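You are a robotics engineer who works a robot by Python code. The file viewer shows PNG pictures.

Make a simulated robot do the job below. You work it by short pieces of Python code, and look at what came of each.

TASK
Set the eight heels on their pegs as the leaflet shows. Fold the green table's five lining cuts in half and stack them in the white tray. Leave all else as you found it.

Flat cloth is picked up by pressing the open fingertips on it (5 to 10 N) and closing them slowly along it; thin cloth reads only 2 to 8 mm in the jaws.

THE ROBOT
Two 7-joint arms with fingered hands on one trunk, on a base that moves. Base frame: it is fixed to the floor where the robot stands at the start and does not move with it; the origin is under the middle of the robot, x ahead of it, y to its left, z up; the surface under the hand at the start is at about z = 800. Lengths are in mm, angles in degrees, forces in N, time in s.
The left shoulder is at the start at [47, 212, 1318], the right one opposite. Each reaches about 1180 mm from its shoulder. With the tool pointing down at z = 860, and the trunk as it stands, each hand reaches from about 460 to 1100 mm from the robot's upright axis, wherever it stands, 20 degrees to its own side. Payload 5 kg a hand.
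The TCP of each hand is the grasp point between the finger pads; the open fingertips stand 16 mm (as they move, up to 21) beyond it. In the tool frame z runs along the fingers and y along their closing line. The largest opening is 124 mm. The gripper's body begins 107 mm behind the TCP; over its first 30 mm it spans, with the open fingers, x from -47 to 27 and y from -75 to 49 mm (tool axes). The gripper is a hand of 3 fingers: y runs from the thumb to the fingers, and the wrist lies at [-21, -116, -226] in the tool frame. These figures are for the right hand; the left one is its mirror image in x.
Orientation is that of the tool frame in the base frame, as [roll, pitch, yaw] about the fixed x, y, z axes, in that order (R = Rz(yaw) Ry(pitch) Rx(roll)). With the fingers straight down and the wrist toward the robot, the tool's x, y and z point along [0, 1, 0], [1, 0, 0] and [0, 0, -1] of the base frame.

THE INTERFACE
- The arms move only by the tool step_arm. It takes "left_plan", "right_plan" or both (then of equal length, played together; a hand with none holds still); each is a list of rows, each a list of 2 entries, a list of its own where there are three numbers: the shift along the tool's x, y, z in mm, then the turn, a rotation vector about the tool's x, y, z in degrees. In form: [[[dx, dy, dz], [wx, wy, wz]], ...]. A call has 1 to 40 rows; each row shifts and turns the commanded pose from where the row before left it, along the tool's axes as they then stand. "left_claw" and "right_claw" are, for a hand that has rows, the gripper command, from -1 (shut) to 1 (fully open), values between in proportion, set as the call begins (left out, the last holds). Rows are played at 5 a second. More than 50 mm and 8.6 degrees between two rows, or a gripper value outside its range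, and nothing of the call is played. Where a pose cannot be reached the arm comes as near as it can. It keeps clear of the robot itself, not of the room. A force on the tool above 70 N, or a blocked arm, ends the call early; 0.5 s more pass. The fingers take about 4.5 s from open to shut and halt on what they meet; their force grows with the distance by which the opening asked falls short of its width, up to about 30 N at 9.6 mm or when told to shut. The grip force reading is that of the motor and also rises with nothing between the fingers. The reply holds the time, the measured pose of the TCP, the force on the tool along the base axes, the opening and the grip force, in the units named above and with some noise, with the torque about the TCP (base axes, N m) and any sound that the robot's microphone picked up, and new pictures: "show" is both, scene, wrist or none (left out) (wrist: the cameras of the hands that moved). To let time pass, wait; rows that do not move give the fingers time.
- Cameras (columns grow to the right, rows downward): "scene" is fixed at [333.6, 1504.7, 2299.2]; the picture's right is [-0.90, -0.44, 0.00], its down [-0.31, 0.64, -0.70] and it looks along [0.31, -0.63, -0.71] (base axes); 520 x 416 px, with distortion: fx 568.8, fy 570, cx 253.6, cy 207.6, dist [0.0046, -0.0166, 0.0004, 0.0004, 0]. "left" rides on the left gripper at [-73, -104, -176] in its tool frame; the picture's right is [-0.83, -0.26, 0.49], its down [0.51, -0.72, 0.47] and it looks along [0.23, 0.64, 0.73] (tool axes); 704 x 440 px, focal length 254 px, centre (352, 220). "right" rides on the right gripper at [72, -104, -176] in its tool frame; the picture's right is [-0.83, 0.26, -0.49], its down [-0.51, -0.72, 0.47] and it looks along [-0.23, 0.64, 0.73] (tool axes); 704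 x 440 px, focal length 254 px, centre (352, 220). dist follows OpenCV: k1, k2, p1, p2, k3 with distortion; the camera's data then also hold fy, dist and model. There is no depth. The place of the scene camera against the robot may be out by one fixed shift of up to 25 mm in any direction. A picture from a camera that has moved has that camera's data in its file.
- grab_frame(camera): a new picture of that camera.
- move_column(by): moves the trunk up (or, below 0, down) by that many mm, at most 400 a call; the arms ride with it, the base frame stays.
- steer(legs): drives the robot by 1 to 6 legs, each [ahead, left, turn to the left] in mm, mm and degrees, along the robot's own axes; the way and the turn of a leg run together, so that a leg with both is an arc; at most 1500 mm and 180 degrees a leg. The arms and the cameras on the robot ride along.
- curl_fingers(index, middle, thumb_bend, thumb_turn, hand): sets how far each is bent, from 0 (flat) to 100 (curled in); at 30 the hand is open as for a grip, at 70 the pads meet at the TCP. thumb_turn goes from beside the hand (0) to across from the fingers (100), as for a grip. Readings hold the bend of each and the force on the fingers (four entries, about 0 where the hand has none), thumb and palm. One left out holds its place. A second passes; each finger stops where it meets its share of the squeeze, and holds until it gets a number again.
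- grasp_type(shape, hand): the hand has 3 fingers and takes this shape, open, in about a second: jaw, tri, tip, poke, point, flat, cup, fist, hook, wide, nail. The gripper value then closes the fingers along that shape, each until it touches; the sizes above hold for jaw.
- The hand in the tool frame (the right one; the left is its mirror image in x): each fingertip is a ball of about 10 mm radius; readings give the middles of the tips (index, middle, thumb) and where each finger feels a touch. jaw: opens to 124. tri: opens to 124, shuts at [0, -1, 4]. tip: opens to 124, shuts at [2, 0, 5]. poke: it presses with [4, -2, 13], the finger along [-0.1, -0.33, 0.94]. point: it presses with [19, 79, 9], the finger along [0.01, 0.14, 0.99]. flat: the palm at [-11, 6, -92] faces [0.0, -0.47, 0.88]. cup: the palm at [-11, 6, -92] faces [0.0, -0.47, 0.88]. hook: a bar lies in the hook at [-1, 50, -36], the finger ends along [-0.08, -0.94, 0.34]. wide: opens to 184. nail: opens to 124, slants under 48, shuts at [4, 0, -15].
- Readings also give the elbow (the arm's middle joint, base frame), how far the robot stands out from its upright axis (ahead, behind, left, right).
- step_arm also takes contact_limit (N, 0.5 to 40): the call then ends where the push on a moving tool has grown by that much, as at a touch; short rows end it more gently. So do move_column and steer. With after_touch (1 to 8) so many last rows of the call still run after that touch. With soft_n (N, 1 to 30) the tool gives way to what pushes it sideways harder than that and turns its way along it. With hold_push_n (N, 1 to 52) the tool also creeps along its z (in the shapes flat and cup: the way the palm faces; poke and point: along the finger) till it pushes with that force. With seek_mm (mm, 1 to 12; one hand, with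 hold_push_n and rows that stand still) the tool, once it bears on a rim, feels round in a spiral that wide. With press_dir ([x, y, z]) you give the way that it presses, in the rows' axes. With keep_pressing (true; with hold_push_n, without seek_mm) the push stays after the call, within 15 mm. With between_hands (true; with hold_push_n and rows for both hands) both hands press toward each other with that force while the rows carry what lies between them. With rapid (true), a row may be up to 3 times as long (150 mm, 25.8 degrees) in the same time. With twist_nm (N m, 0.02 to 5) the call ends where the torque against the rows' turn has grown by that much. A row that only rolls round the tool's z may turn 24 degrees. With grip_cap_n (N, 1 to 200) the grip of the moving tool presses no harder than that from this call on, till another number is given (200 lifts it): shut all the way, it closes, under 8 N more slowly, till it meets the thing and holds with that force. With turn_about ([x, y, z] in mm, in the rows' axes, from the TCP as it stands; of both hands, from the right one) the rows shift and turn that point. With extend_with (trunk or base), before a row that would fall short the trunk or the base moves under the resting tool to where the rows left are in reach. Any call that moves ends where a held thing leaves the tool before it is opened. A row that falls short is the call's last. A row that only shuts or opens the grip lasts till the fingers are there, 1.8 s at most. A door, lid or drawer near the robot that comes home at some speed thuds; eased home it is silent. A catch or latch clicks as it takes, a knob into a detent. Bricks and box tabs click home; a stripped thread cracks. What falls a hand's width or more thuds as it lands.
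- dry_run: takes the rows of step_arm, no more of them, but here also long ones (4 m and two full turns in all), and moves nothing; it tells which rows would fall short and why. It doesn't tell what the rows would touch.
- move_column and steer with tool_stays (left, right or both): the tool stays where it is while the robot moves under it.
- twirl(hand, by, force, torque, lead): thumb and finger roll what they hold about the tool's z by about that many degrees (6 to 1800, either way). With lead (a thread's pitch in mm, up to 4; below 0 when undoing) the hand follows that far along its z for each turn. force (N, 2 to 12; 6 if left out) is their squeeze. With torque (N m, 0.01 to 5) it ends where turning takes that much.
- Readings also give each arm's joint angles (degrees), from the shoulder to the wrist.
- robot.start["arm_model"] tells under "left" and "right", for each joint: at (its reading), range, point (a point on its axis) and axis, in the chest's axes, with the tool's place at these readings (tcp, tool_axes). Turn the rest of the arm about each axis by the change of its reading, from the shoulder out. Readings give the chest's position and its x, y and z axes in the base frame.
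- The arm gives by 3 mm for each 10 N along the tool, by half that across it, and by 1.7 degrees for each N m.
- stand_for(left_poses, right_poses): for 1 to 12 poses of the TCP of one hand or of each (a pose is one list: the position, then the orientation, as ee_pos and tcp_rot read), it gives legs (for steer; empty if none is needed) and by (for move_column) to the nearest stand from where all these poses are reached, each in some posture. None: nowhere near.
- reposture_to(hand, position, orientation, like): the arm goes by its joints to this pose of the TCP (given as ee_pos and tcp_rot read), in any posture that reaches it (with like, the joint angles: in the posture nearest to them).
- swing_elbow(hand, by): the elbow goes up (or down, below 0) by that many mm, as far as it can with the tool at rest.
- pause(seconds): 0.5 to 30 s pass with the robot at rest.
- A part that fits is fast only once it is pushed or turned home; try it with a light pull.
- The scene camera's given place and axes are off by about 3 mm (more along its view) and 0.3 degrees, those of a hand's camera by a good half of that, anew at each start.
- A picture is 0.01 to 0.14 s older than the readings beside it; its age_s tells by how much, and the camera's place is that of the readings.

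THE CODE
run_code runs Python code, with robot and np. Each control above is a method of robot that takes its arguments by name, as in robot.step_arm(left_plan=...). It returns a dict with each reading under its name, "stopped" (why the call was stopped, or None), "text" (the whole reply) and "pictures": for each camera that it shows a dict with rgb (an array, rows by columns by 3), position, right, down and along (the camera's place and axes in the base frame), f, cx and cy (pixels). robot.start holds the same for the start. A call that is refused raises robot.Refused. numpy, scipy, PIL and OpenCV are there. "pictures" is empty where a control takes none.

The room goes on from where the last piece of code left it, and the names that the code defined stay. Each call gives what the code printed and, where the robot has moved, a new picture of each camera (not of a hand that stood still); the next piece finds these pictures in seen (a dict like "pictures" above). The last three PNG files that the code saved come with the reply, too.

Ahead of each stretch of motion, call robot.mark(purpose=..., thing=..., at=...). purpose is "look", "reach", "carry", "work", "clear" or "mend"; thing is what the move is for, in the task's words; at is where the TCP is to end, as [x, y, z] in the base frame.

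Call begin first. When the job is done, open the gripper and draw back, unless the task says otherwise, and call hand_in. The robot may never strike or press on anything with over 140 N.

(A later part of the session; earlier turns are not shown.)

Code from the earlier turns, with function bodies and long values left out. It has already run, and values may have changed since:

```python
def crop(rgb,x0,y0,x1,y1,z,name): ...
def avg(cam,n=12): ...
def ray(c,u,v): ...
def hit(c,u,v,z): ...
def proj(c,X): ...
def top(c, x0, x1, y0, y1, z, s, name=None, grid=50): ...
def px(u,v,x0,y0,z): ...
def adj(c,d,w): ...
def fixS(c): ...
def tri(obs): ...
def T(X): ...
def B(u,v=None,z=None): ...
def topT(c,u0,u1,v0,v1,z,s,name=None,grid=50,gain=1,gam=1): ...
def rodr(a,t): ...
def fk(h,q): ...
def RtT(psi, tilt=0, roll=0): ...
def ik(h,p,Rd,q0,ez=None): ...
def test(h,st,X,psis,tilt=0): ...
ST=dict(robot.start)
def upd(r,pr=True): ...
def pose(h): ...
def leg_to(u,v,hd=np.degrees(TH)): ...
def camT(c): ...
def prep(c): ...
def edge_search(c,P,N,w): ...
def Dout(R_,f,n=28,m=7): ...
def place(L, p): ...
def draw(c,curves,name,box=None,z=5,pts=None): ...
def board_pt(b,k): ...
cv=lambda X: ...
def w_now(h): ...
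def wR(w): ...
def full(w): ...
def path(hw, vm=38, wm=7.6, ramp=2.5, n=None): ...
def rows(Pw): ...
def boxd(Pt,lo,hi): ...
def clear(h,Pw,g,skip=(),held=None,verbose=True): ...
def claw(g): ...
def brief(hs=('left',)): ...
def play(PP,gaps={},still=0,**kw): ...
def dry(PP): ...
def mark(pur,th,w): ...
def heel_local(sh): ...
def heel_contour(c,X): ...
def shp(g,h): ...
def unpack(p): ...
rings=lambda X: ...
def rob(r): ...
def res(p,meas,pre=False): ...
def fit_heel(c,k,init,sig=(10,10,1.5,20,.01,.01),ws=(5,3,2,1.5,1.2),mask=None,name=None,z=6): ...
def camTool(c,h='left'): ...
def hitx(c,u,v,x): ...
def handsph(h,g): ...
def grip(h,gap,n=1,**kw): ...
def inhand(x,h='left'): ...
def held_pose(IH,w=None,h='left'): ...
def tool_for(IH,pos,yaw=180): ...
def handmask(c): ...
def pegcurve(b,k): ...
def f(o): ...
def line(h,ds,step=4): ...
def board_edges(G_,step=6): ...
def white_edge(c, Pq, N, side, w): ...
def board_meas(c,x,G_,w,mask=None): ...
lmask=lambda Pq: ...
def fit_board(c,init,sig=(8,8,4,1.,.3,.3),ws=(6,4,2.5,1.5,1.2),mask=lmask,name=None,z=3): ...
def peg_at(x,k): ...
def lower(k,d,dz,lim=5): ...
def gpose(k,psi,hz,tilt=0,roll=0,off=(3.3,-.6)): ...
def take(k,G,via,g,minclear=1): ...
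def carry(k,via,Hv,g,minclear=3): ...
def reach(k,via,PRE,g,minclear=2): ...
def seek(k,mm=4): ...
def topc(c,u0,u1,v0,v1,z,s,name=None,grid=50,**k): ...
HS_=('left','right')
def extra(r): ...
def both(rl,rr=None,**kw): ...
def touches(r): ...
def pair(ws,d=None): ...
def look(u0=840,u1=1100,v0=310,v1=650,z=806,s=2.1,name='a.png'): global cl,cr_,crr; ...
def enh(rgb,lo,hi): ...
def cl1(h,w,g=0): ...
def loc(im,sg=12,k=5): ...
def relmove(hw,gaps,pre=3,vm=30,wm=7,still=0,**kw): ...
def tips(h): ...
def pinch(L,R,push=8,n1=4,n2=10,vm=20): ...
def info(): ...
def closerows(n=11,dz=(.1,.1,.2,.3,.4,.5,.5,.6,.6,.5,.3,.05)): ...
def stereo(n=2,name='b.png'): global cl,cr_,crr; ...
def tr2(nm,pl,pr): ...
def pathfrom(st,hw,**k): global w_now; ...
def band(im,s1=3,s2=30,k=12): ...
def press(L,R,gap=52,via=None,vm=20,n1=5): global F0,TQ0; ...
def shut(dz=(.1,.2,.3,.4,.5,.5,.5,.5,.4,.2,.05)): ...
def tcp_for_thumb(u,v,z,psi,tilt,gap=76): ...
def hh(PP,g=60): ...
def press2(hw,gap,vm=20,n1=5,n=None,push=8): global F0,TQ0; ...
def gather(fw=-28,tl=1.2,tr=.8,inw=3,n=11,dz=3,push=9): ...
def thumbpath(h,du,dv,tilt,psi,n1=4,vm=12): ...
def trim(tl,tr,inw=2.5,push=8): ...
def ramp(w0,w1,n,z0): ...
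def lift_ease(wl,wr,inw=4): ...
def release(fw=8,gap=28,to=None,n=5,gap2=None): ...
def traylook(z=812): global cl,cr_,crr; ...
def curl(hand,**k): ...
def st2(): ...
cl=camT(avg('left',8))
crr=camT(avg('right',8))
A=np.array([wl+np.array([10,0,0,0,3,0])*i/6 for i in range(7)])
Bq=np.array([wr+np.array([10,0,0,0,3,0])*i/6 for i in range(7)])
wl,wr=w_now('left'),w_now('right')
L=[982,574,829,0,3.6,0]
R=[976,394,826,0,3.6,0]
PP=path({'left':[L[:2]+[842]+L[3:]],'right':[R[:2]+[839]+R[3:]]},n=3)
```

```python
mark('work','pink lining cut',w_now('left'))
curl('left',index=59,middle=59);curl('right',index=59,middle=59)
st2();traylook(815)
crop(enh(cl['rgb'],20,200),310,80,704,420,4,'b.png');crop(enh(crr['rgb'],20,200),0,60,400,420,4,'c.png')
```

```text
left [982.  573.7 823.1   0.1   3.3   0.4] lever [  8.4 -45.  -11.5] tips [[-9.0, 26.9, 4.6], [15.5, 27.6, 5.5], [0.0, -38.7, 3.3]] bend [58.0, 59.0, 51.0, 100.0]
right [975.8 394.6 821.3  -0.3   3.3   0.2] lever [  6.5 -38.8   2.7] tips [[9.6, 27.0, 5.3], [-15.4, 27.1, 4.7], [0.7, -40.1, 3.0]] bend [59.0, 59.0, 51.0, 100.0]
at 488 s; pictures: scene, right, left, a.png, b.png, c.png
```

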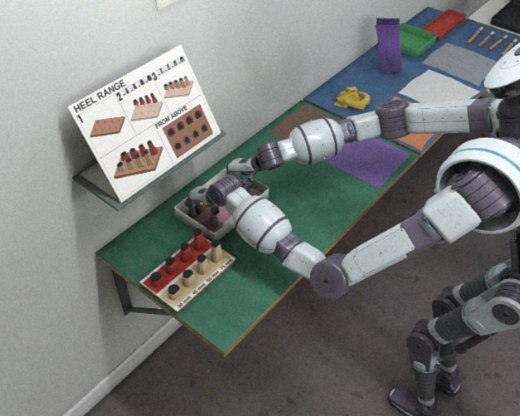

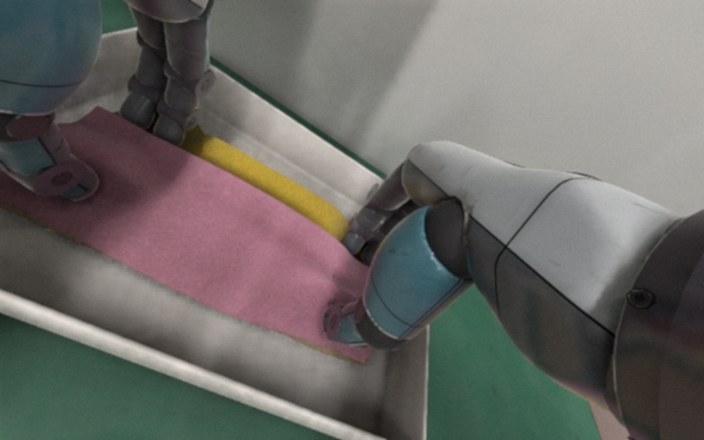

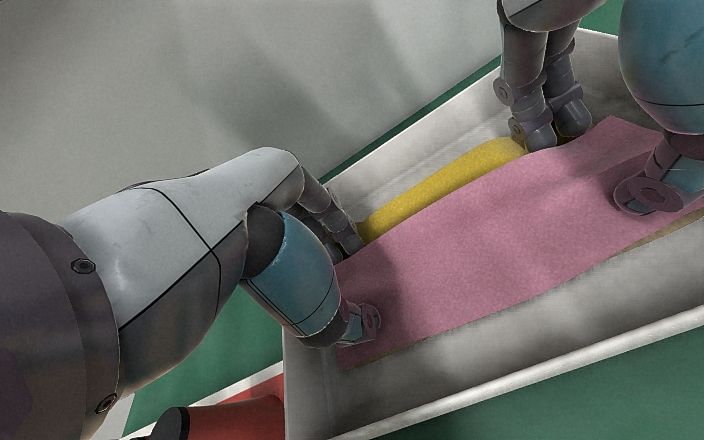

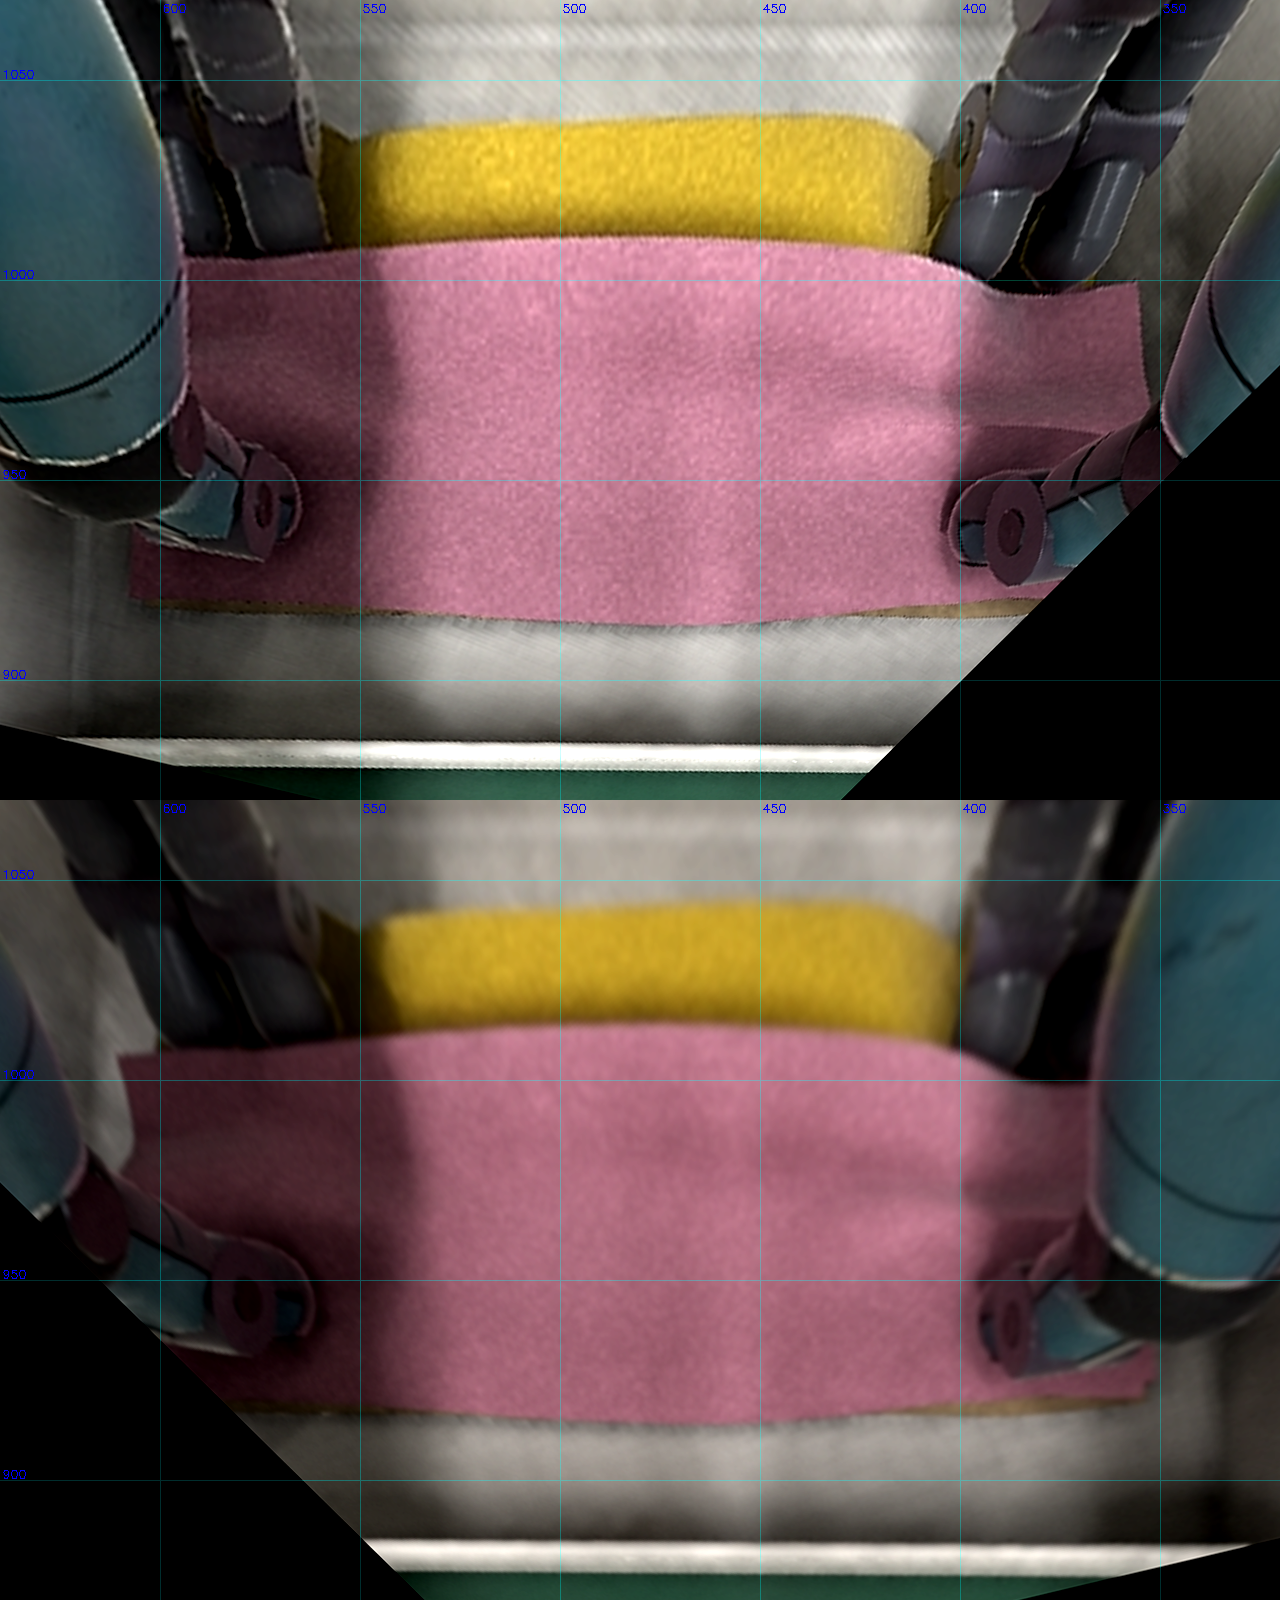

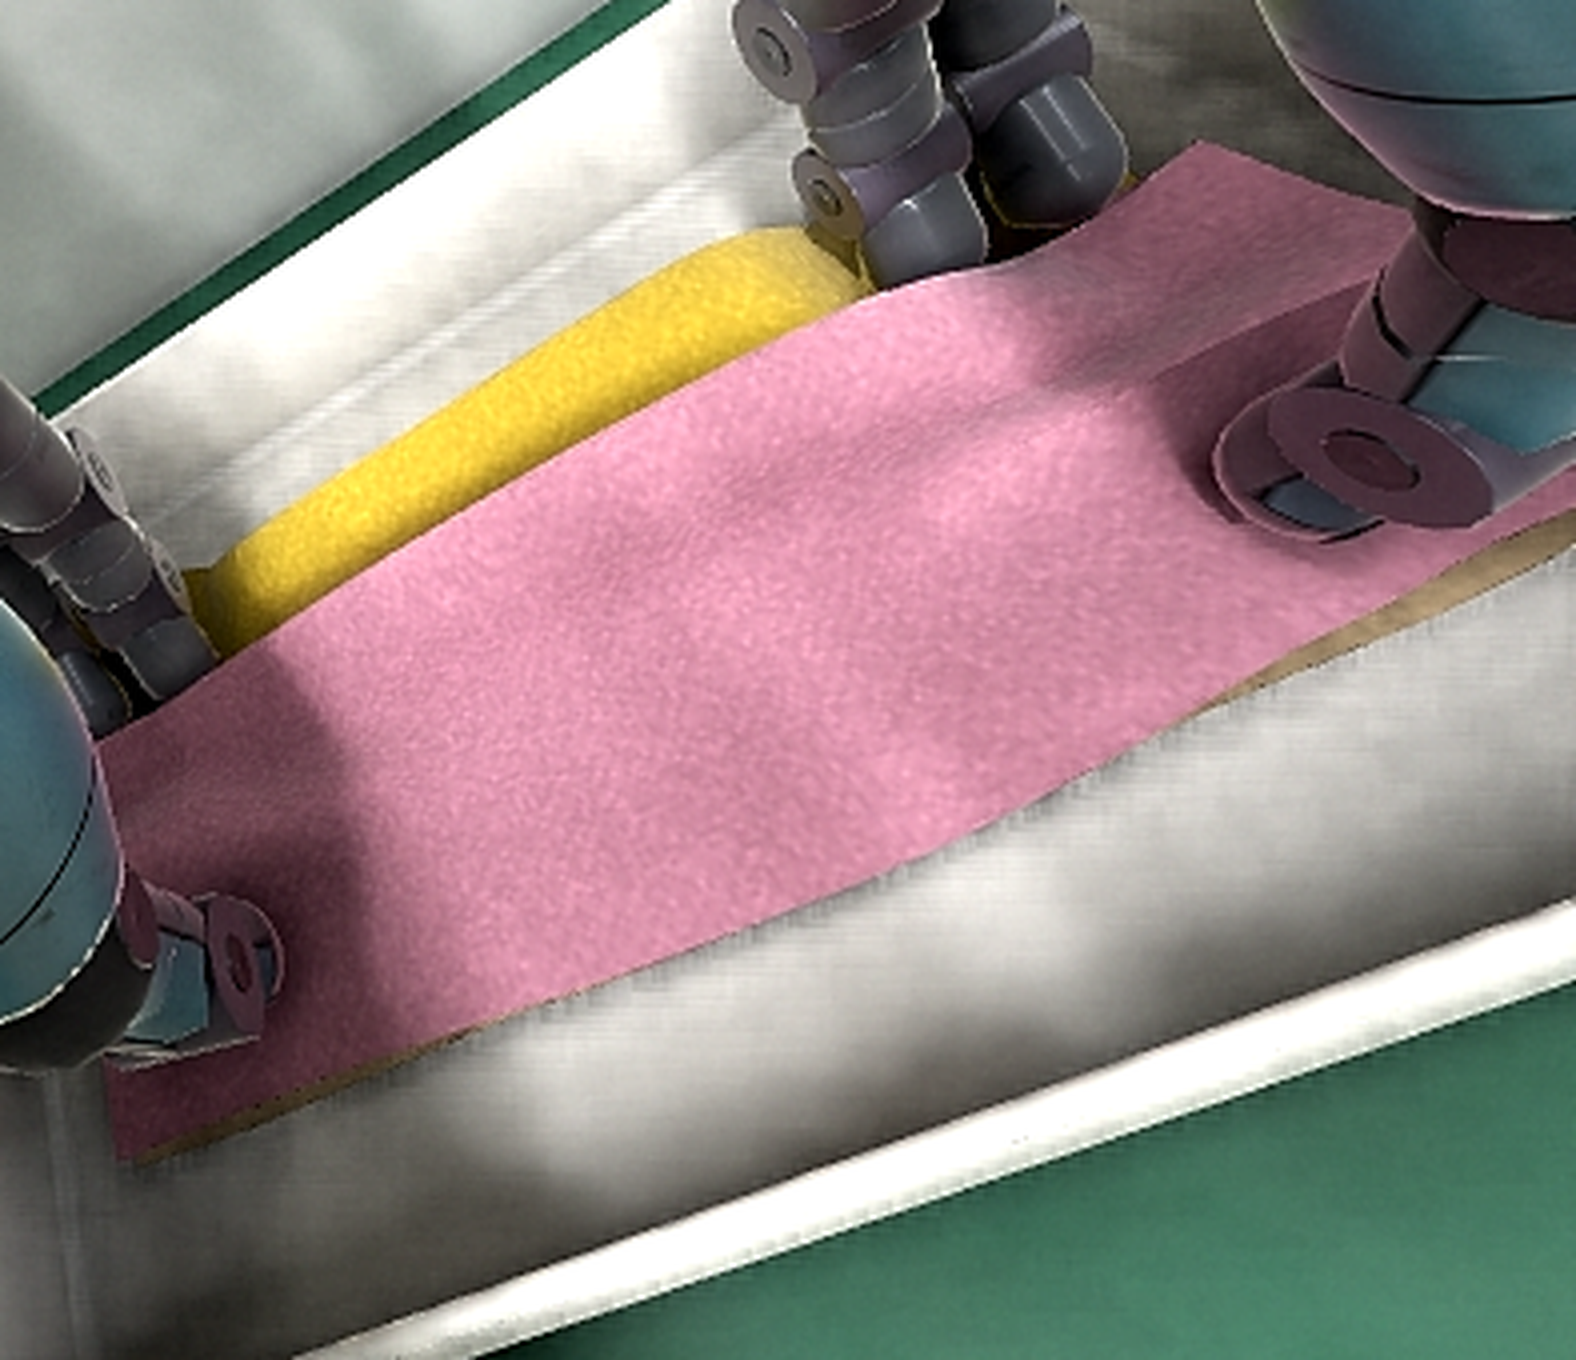

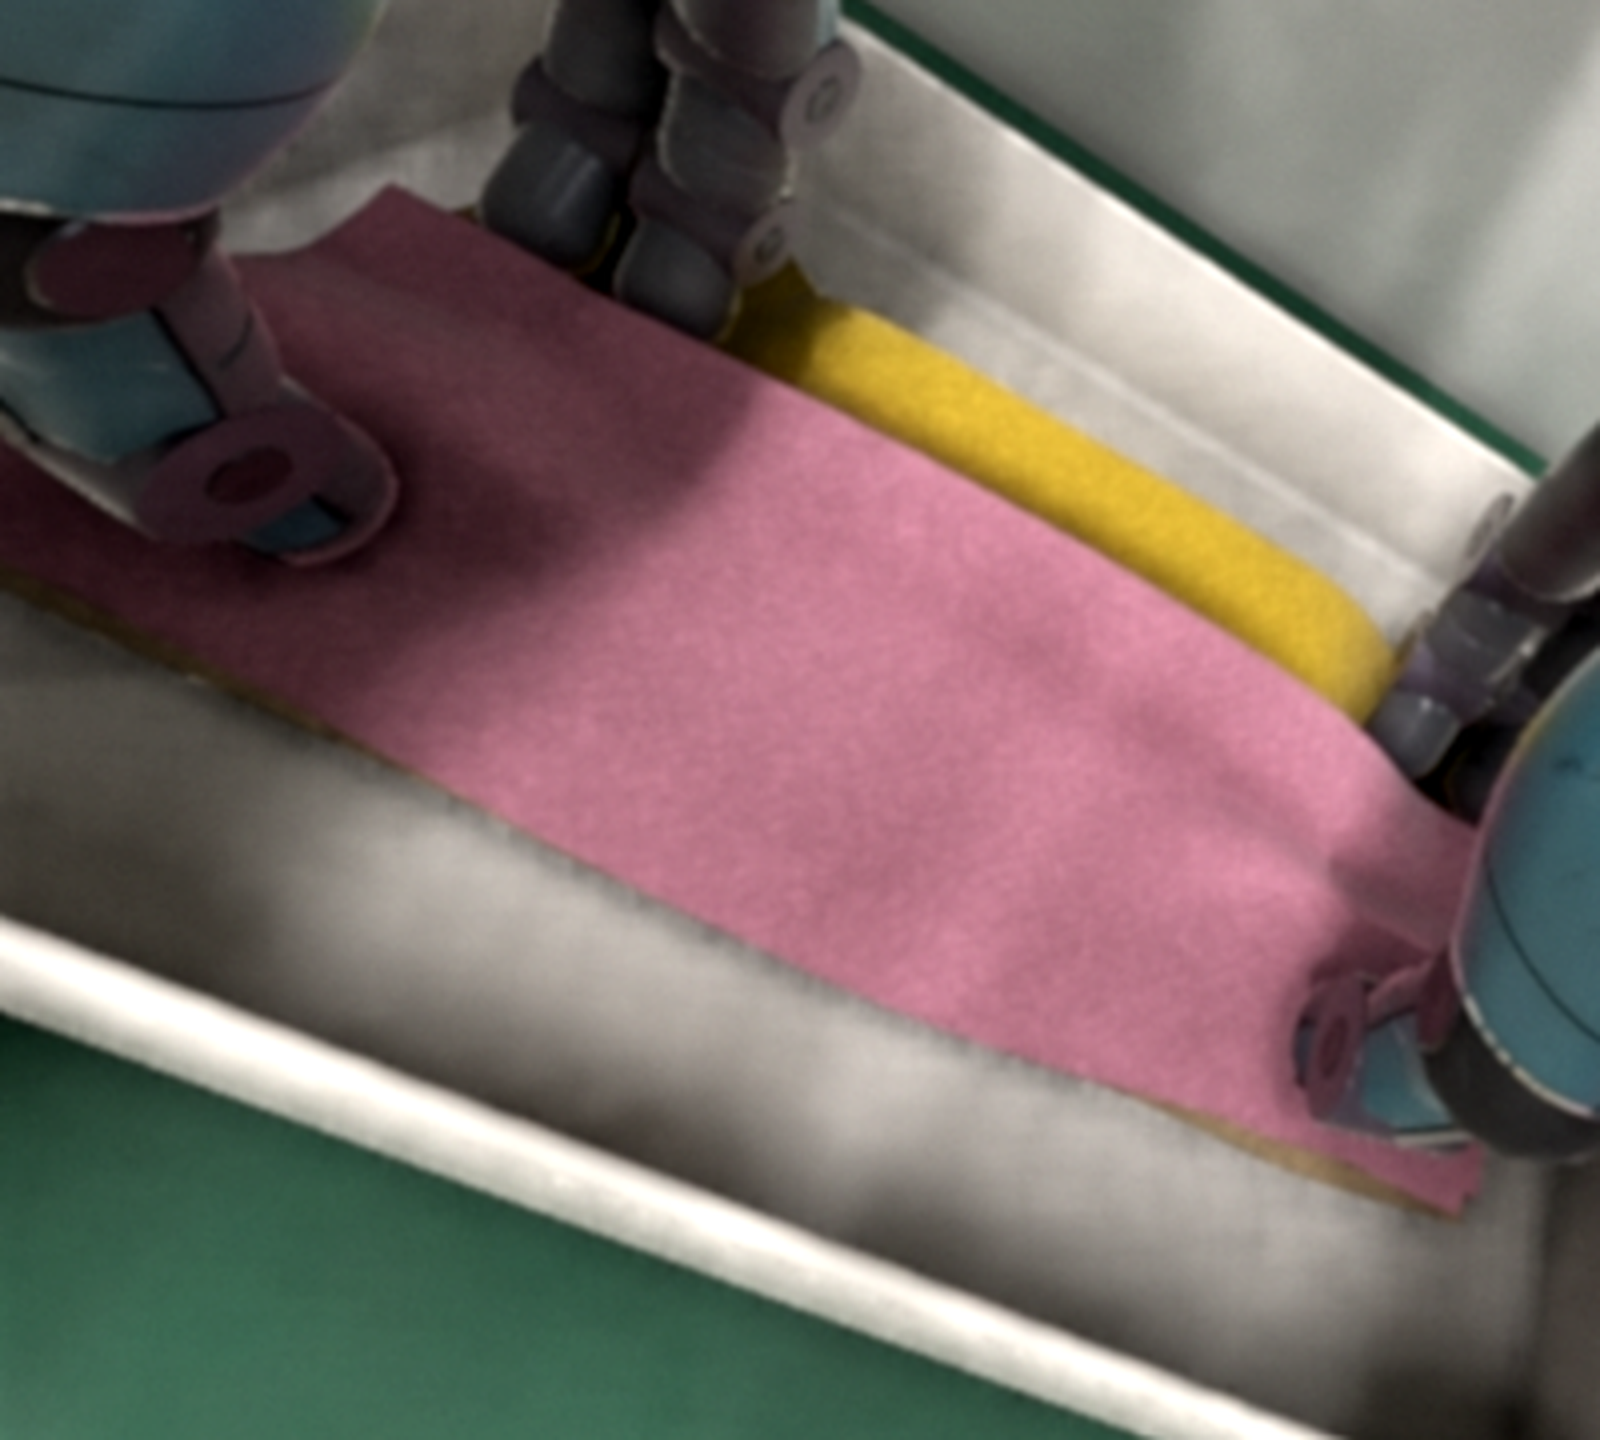

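```python
def rock(dt,n=3,push=7):
    a={}
    for h,d in zip(HS_,dt):
        w=w_now(h);tip=np.array(ST[h+'_fingertips'][2]);p=w[:3]+wR(w)@tip;out=[w]
        for i in range(1,n+1):
            x=w.copy();x[4]+=d*i/n;x[:3]=p-wR(x)@tip;out.append(x)
        a[h]=rows(np.array(out))
    return both(a['left'],a['right'],hold_push_n=push)
rock((7,7))
curl('left',index=65,middle=65);curl('right',index=65,middle=65)
st2();traylook(815)
crop(enh(cl['rgb'],20,200),310,80,704,420,4,'b.png');crop(enh(crr['rgb'],20,200),0,60,400,420,4,'c.png')
```

```text
t 489.0 left [980.4 573.8 827.7  -0.1  10.1   0.2] F [-0.8  0.5  9.6] gap 51.9 grip 0.0 ff [0.0, 0.0, 0.1, 0.0, 0.1, 0.0] q [ 46.  27. -10.  79.  25. -56.   5.] el [392. 612. 957.]
t 489.0 right [973.9 394.8 825.9  -0.2  10.1   0.3] F [-0.  -0.2 11.2] gap 51.3 grip 0.2 ff [0.1, 0.0, 0.0, 0.1, 0.1, 0.0] q [ 82.   1. -85.  62.  19. -63.  77.] el [ 588.    8. 1109.]
left [980.5 573.9 827.6  -0.1  10.1   0.2] lever [ 10.9 -33.3  -6.7] tips [[-8.9, 16.6, 5.4], [16.0, 18.0, 5.7], [0.0, -38.7, 3.3]] bend [65.0, 65.0, 57.0, 100.0]
right [974.1 394.8 826.1  -0.2  10.    0.3] lever [ 10.4 -34.7  -4. ] tips [[8.5, 18.1, 5.6], [-15.4, 17.8, 4.7], [0.6, -39.2, 3.6]] bend [65.0, 65.0, 55.0, 100.0]
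at 491 s; pictures: scene, right, left, a.png, b.png, c.png
```

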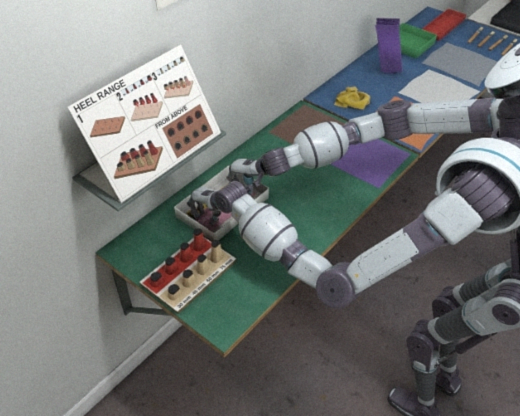

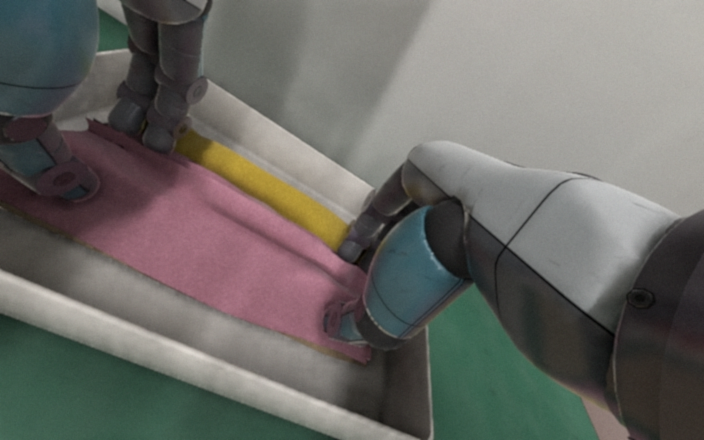

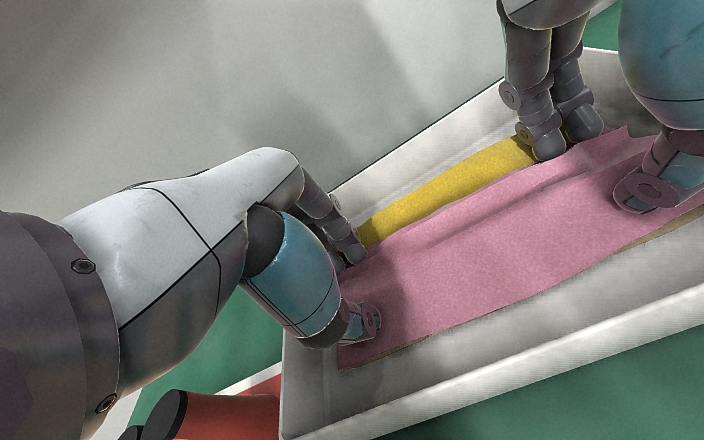

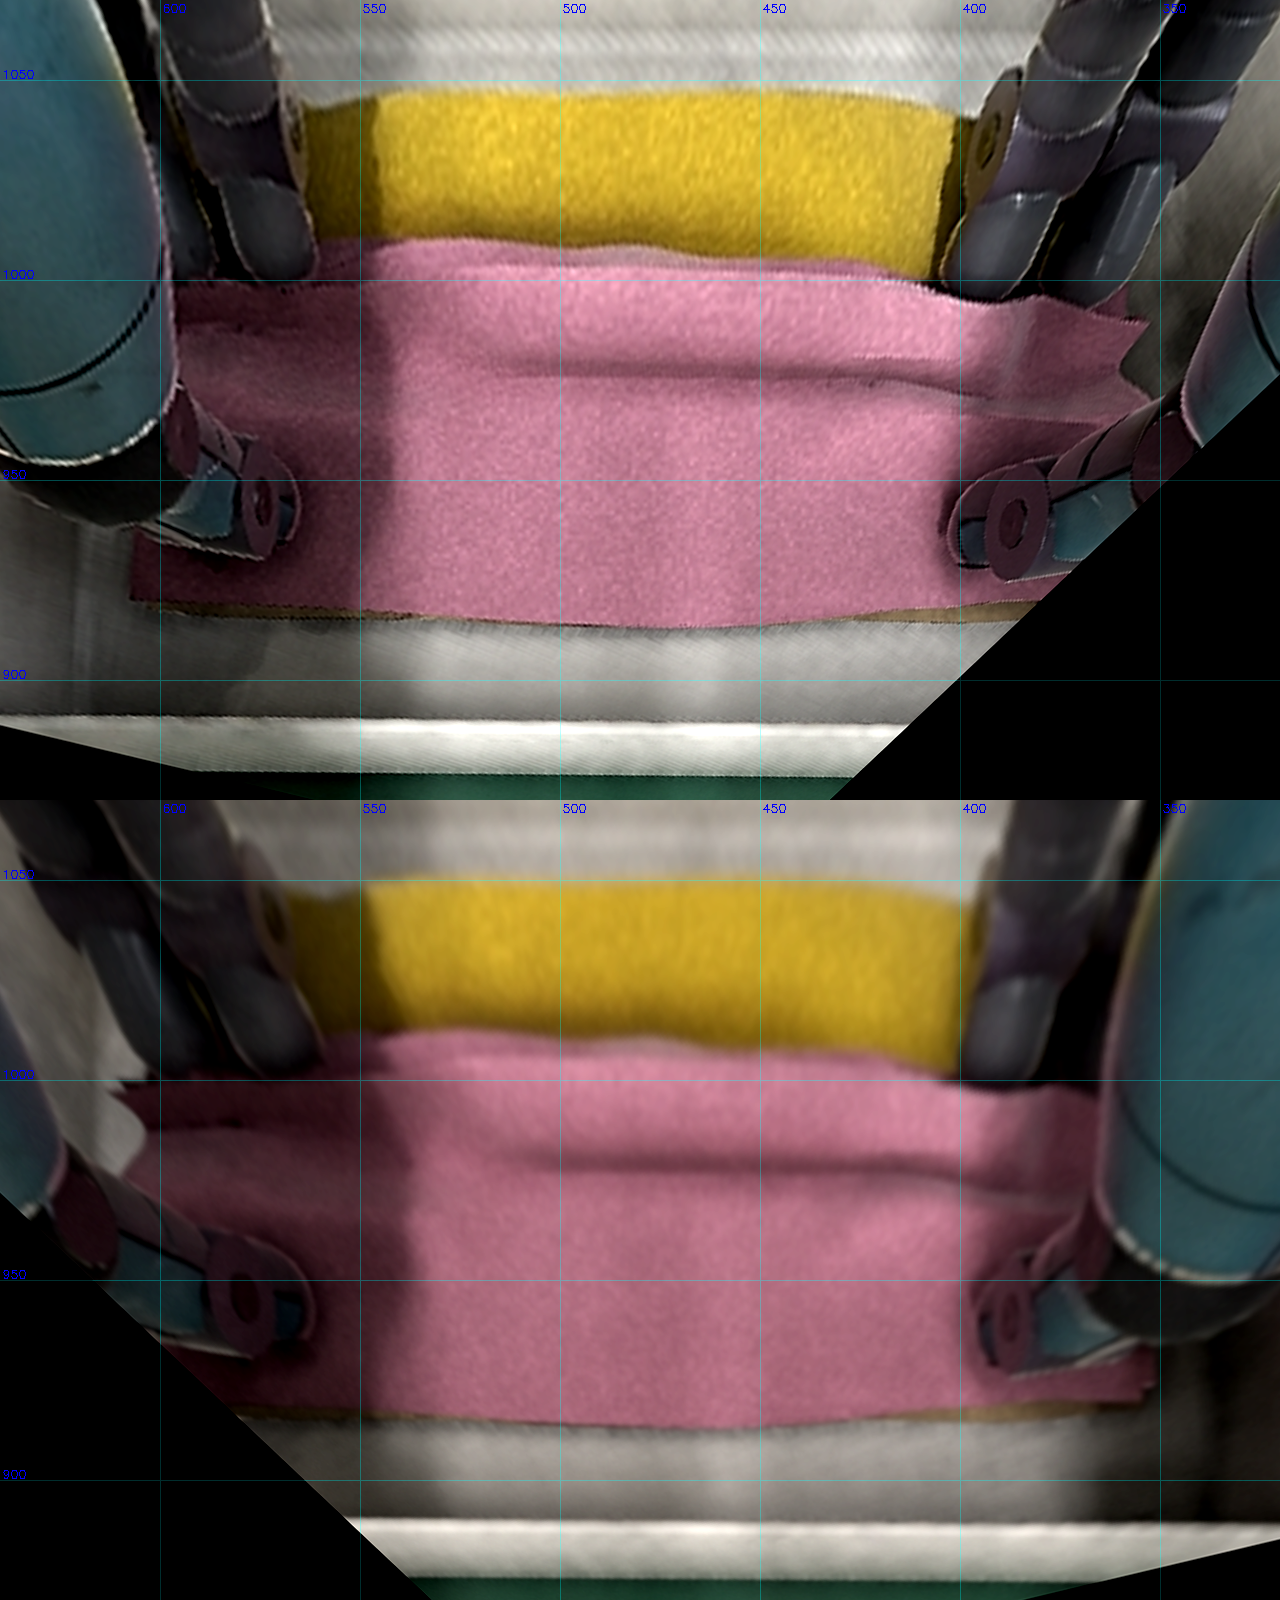

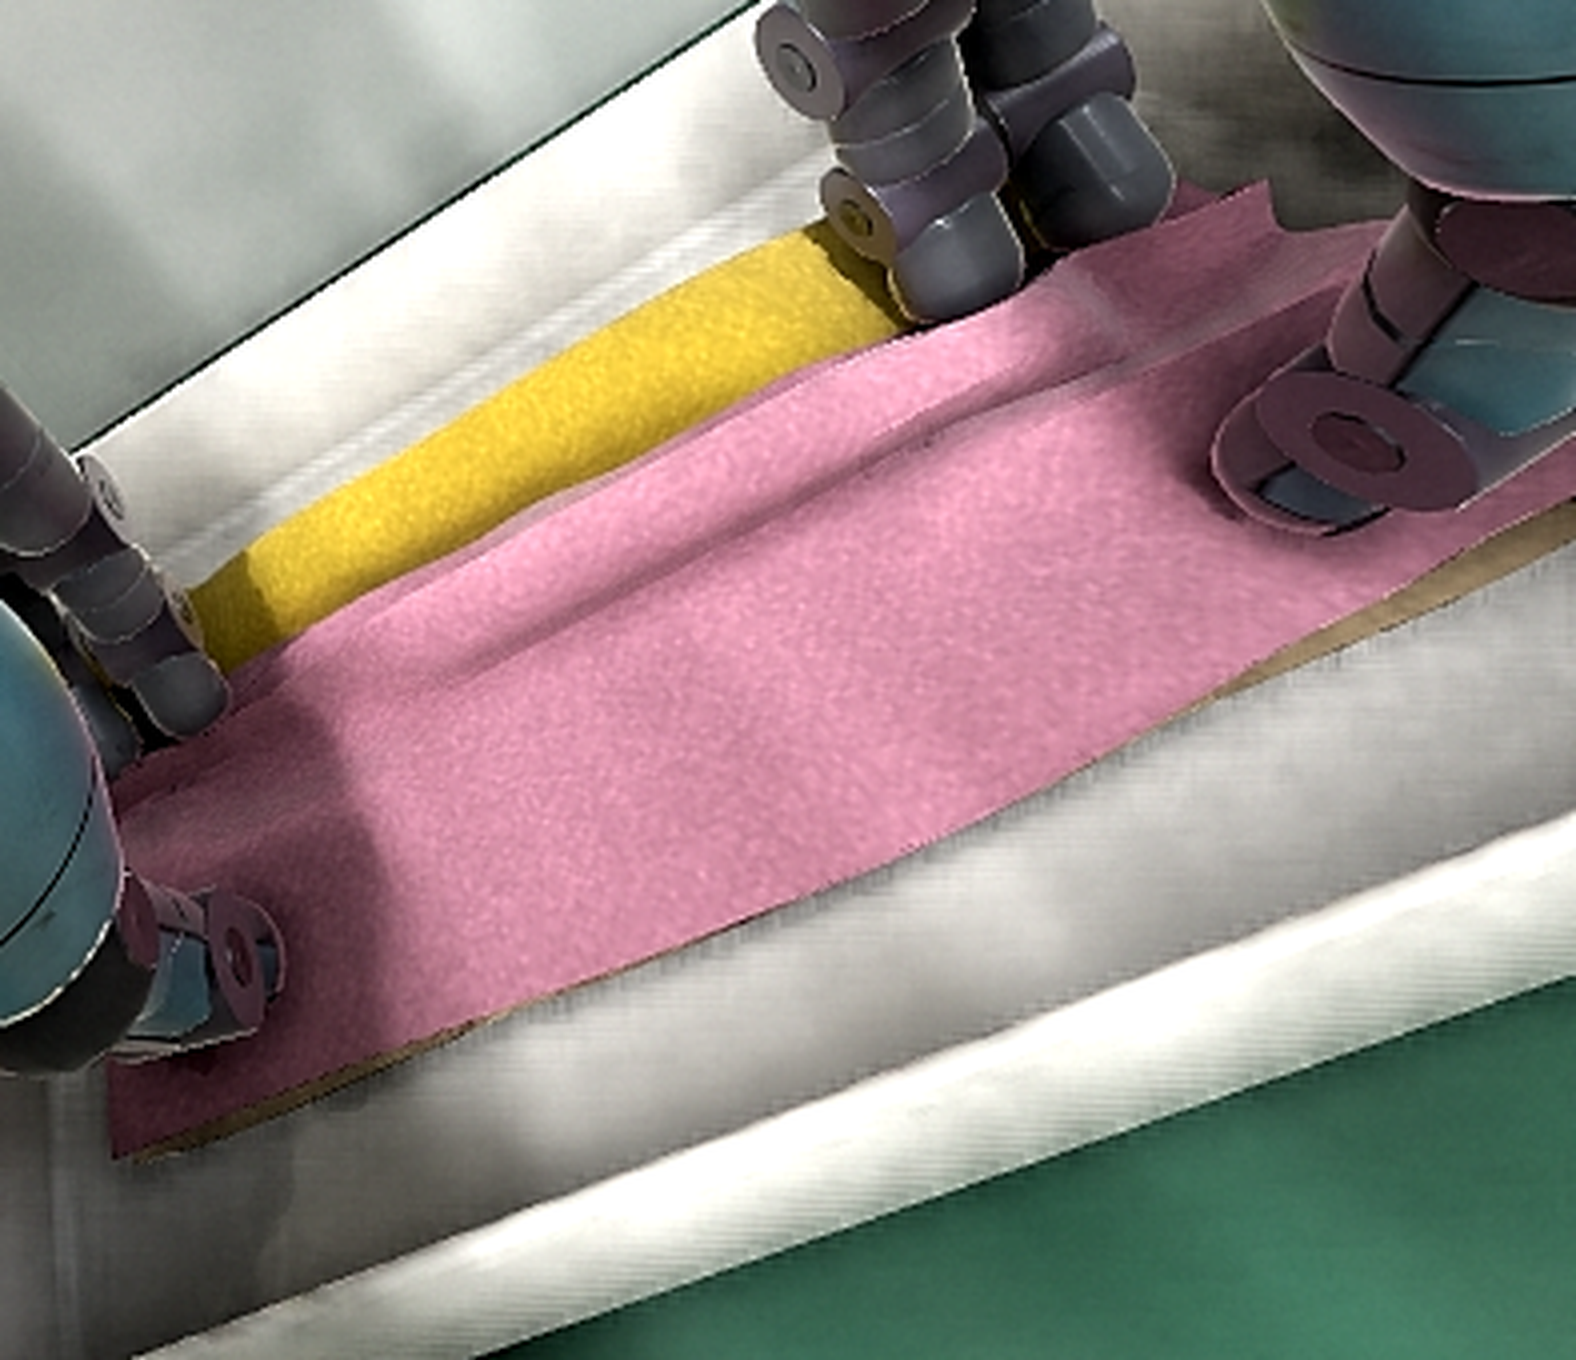

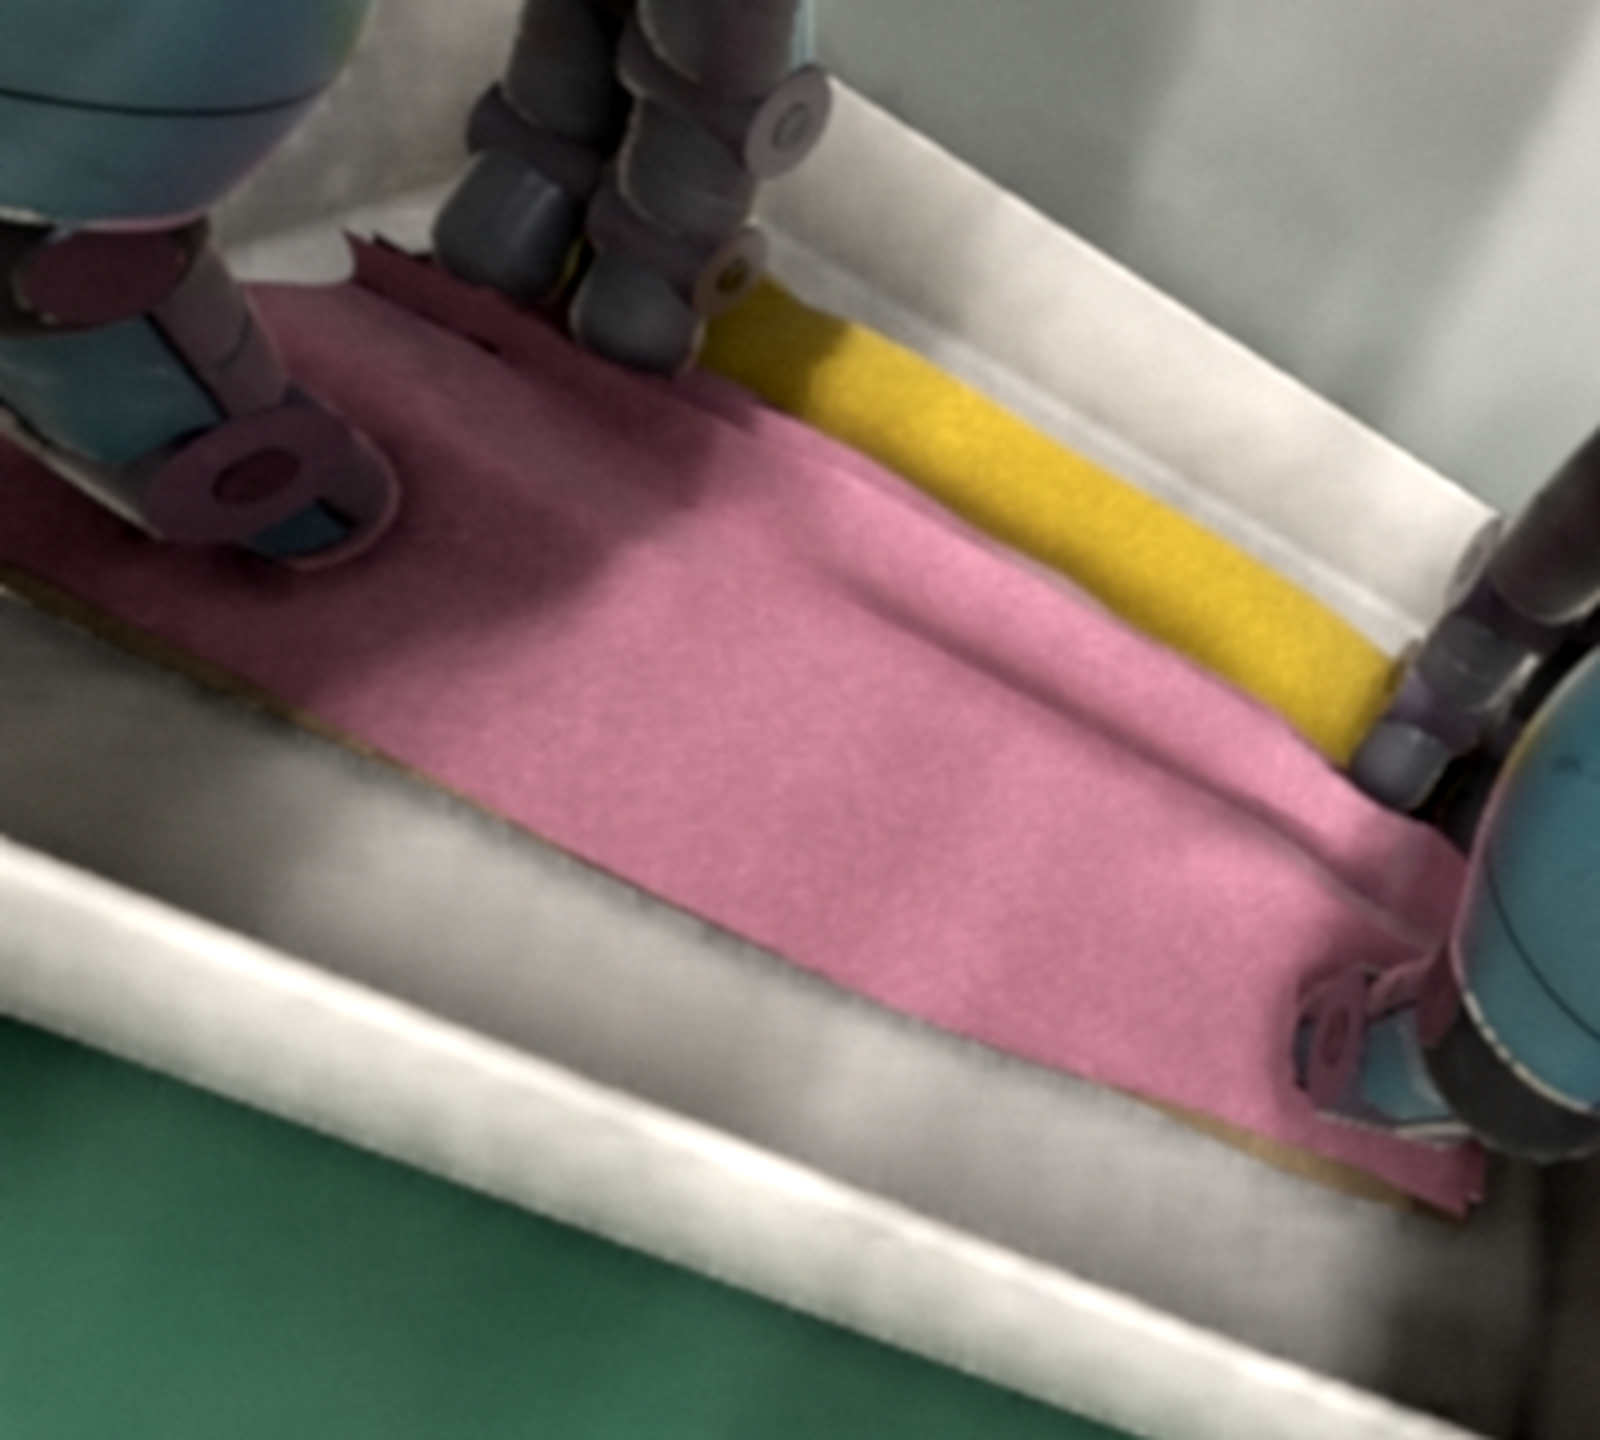

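```python
mark('mend','pink lining cut',[992,574,826])
curl('left',index=55,middle=55);curl('right',index=55,middle=55)
wl,wr=w_now('left'),w_now('right')
hw={'left':[wl+[1,0,14,0,-2,0],[992,575,858,0,2,0]],'right':[wr+[1,0,14,0,-2,0],[988,393,856,0,2,0]]}
PP=path(hw,vm=14);r=play(PP)
if r['stopped']: play(path({h:hw[h][-1:] for h in hw},vm=14))
traylook(815)
crop(enh(cl['rgb'],20,200),310,80,704,420,4,'b.png');crop(enh(crr['rgb'],20,200),0,60,400,420,4,'c.png')
```

```text
t 495.1 left [992.  575.4 849.6  -0.1   2.6   0.2] F [ 1.4  1.  -1.8] gap 58.0 grip 0.0 ff [0.0, 0.0, 0.0, 0.0, 0.0, 0.0] q [ 53.  27. -12.  75.  27. -66.   4.] el [432. 610. 984.]
t 495.1 right [989.5 392.5 848.7  -0.1   2.3  -0.2] F [-0.  -0.6 -0.2] gap 60.3 grip 0.0 ff [0.0, 0.1, 0.0, 0.0, 0.1, 0.0] q [ 85.  -2. -82.  56.  29. -65.  67.] el [ 596.   25. 1131.]
["left joints allow a turn about the tool's z of: [80.0, -40.0]", "right joints allow a turn about the tool's z of: [40.0, -80.0]"]
at 495 s; pictures: scene, right, left, a.png, b.png, c.png
```

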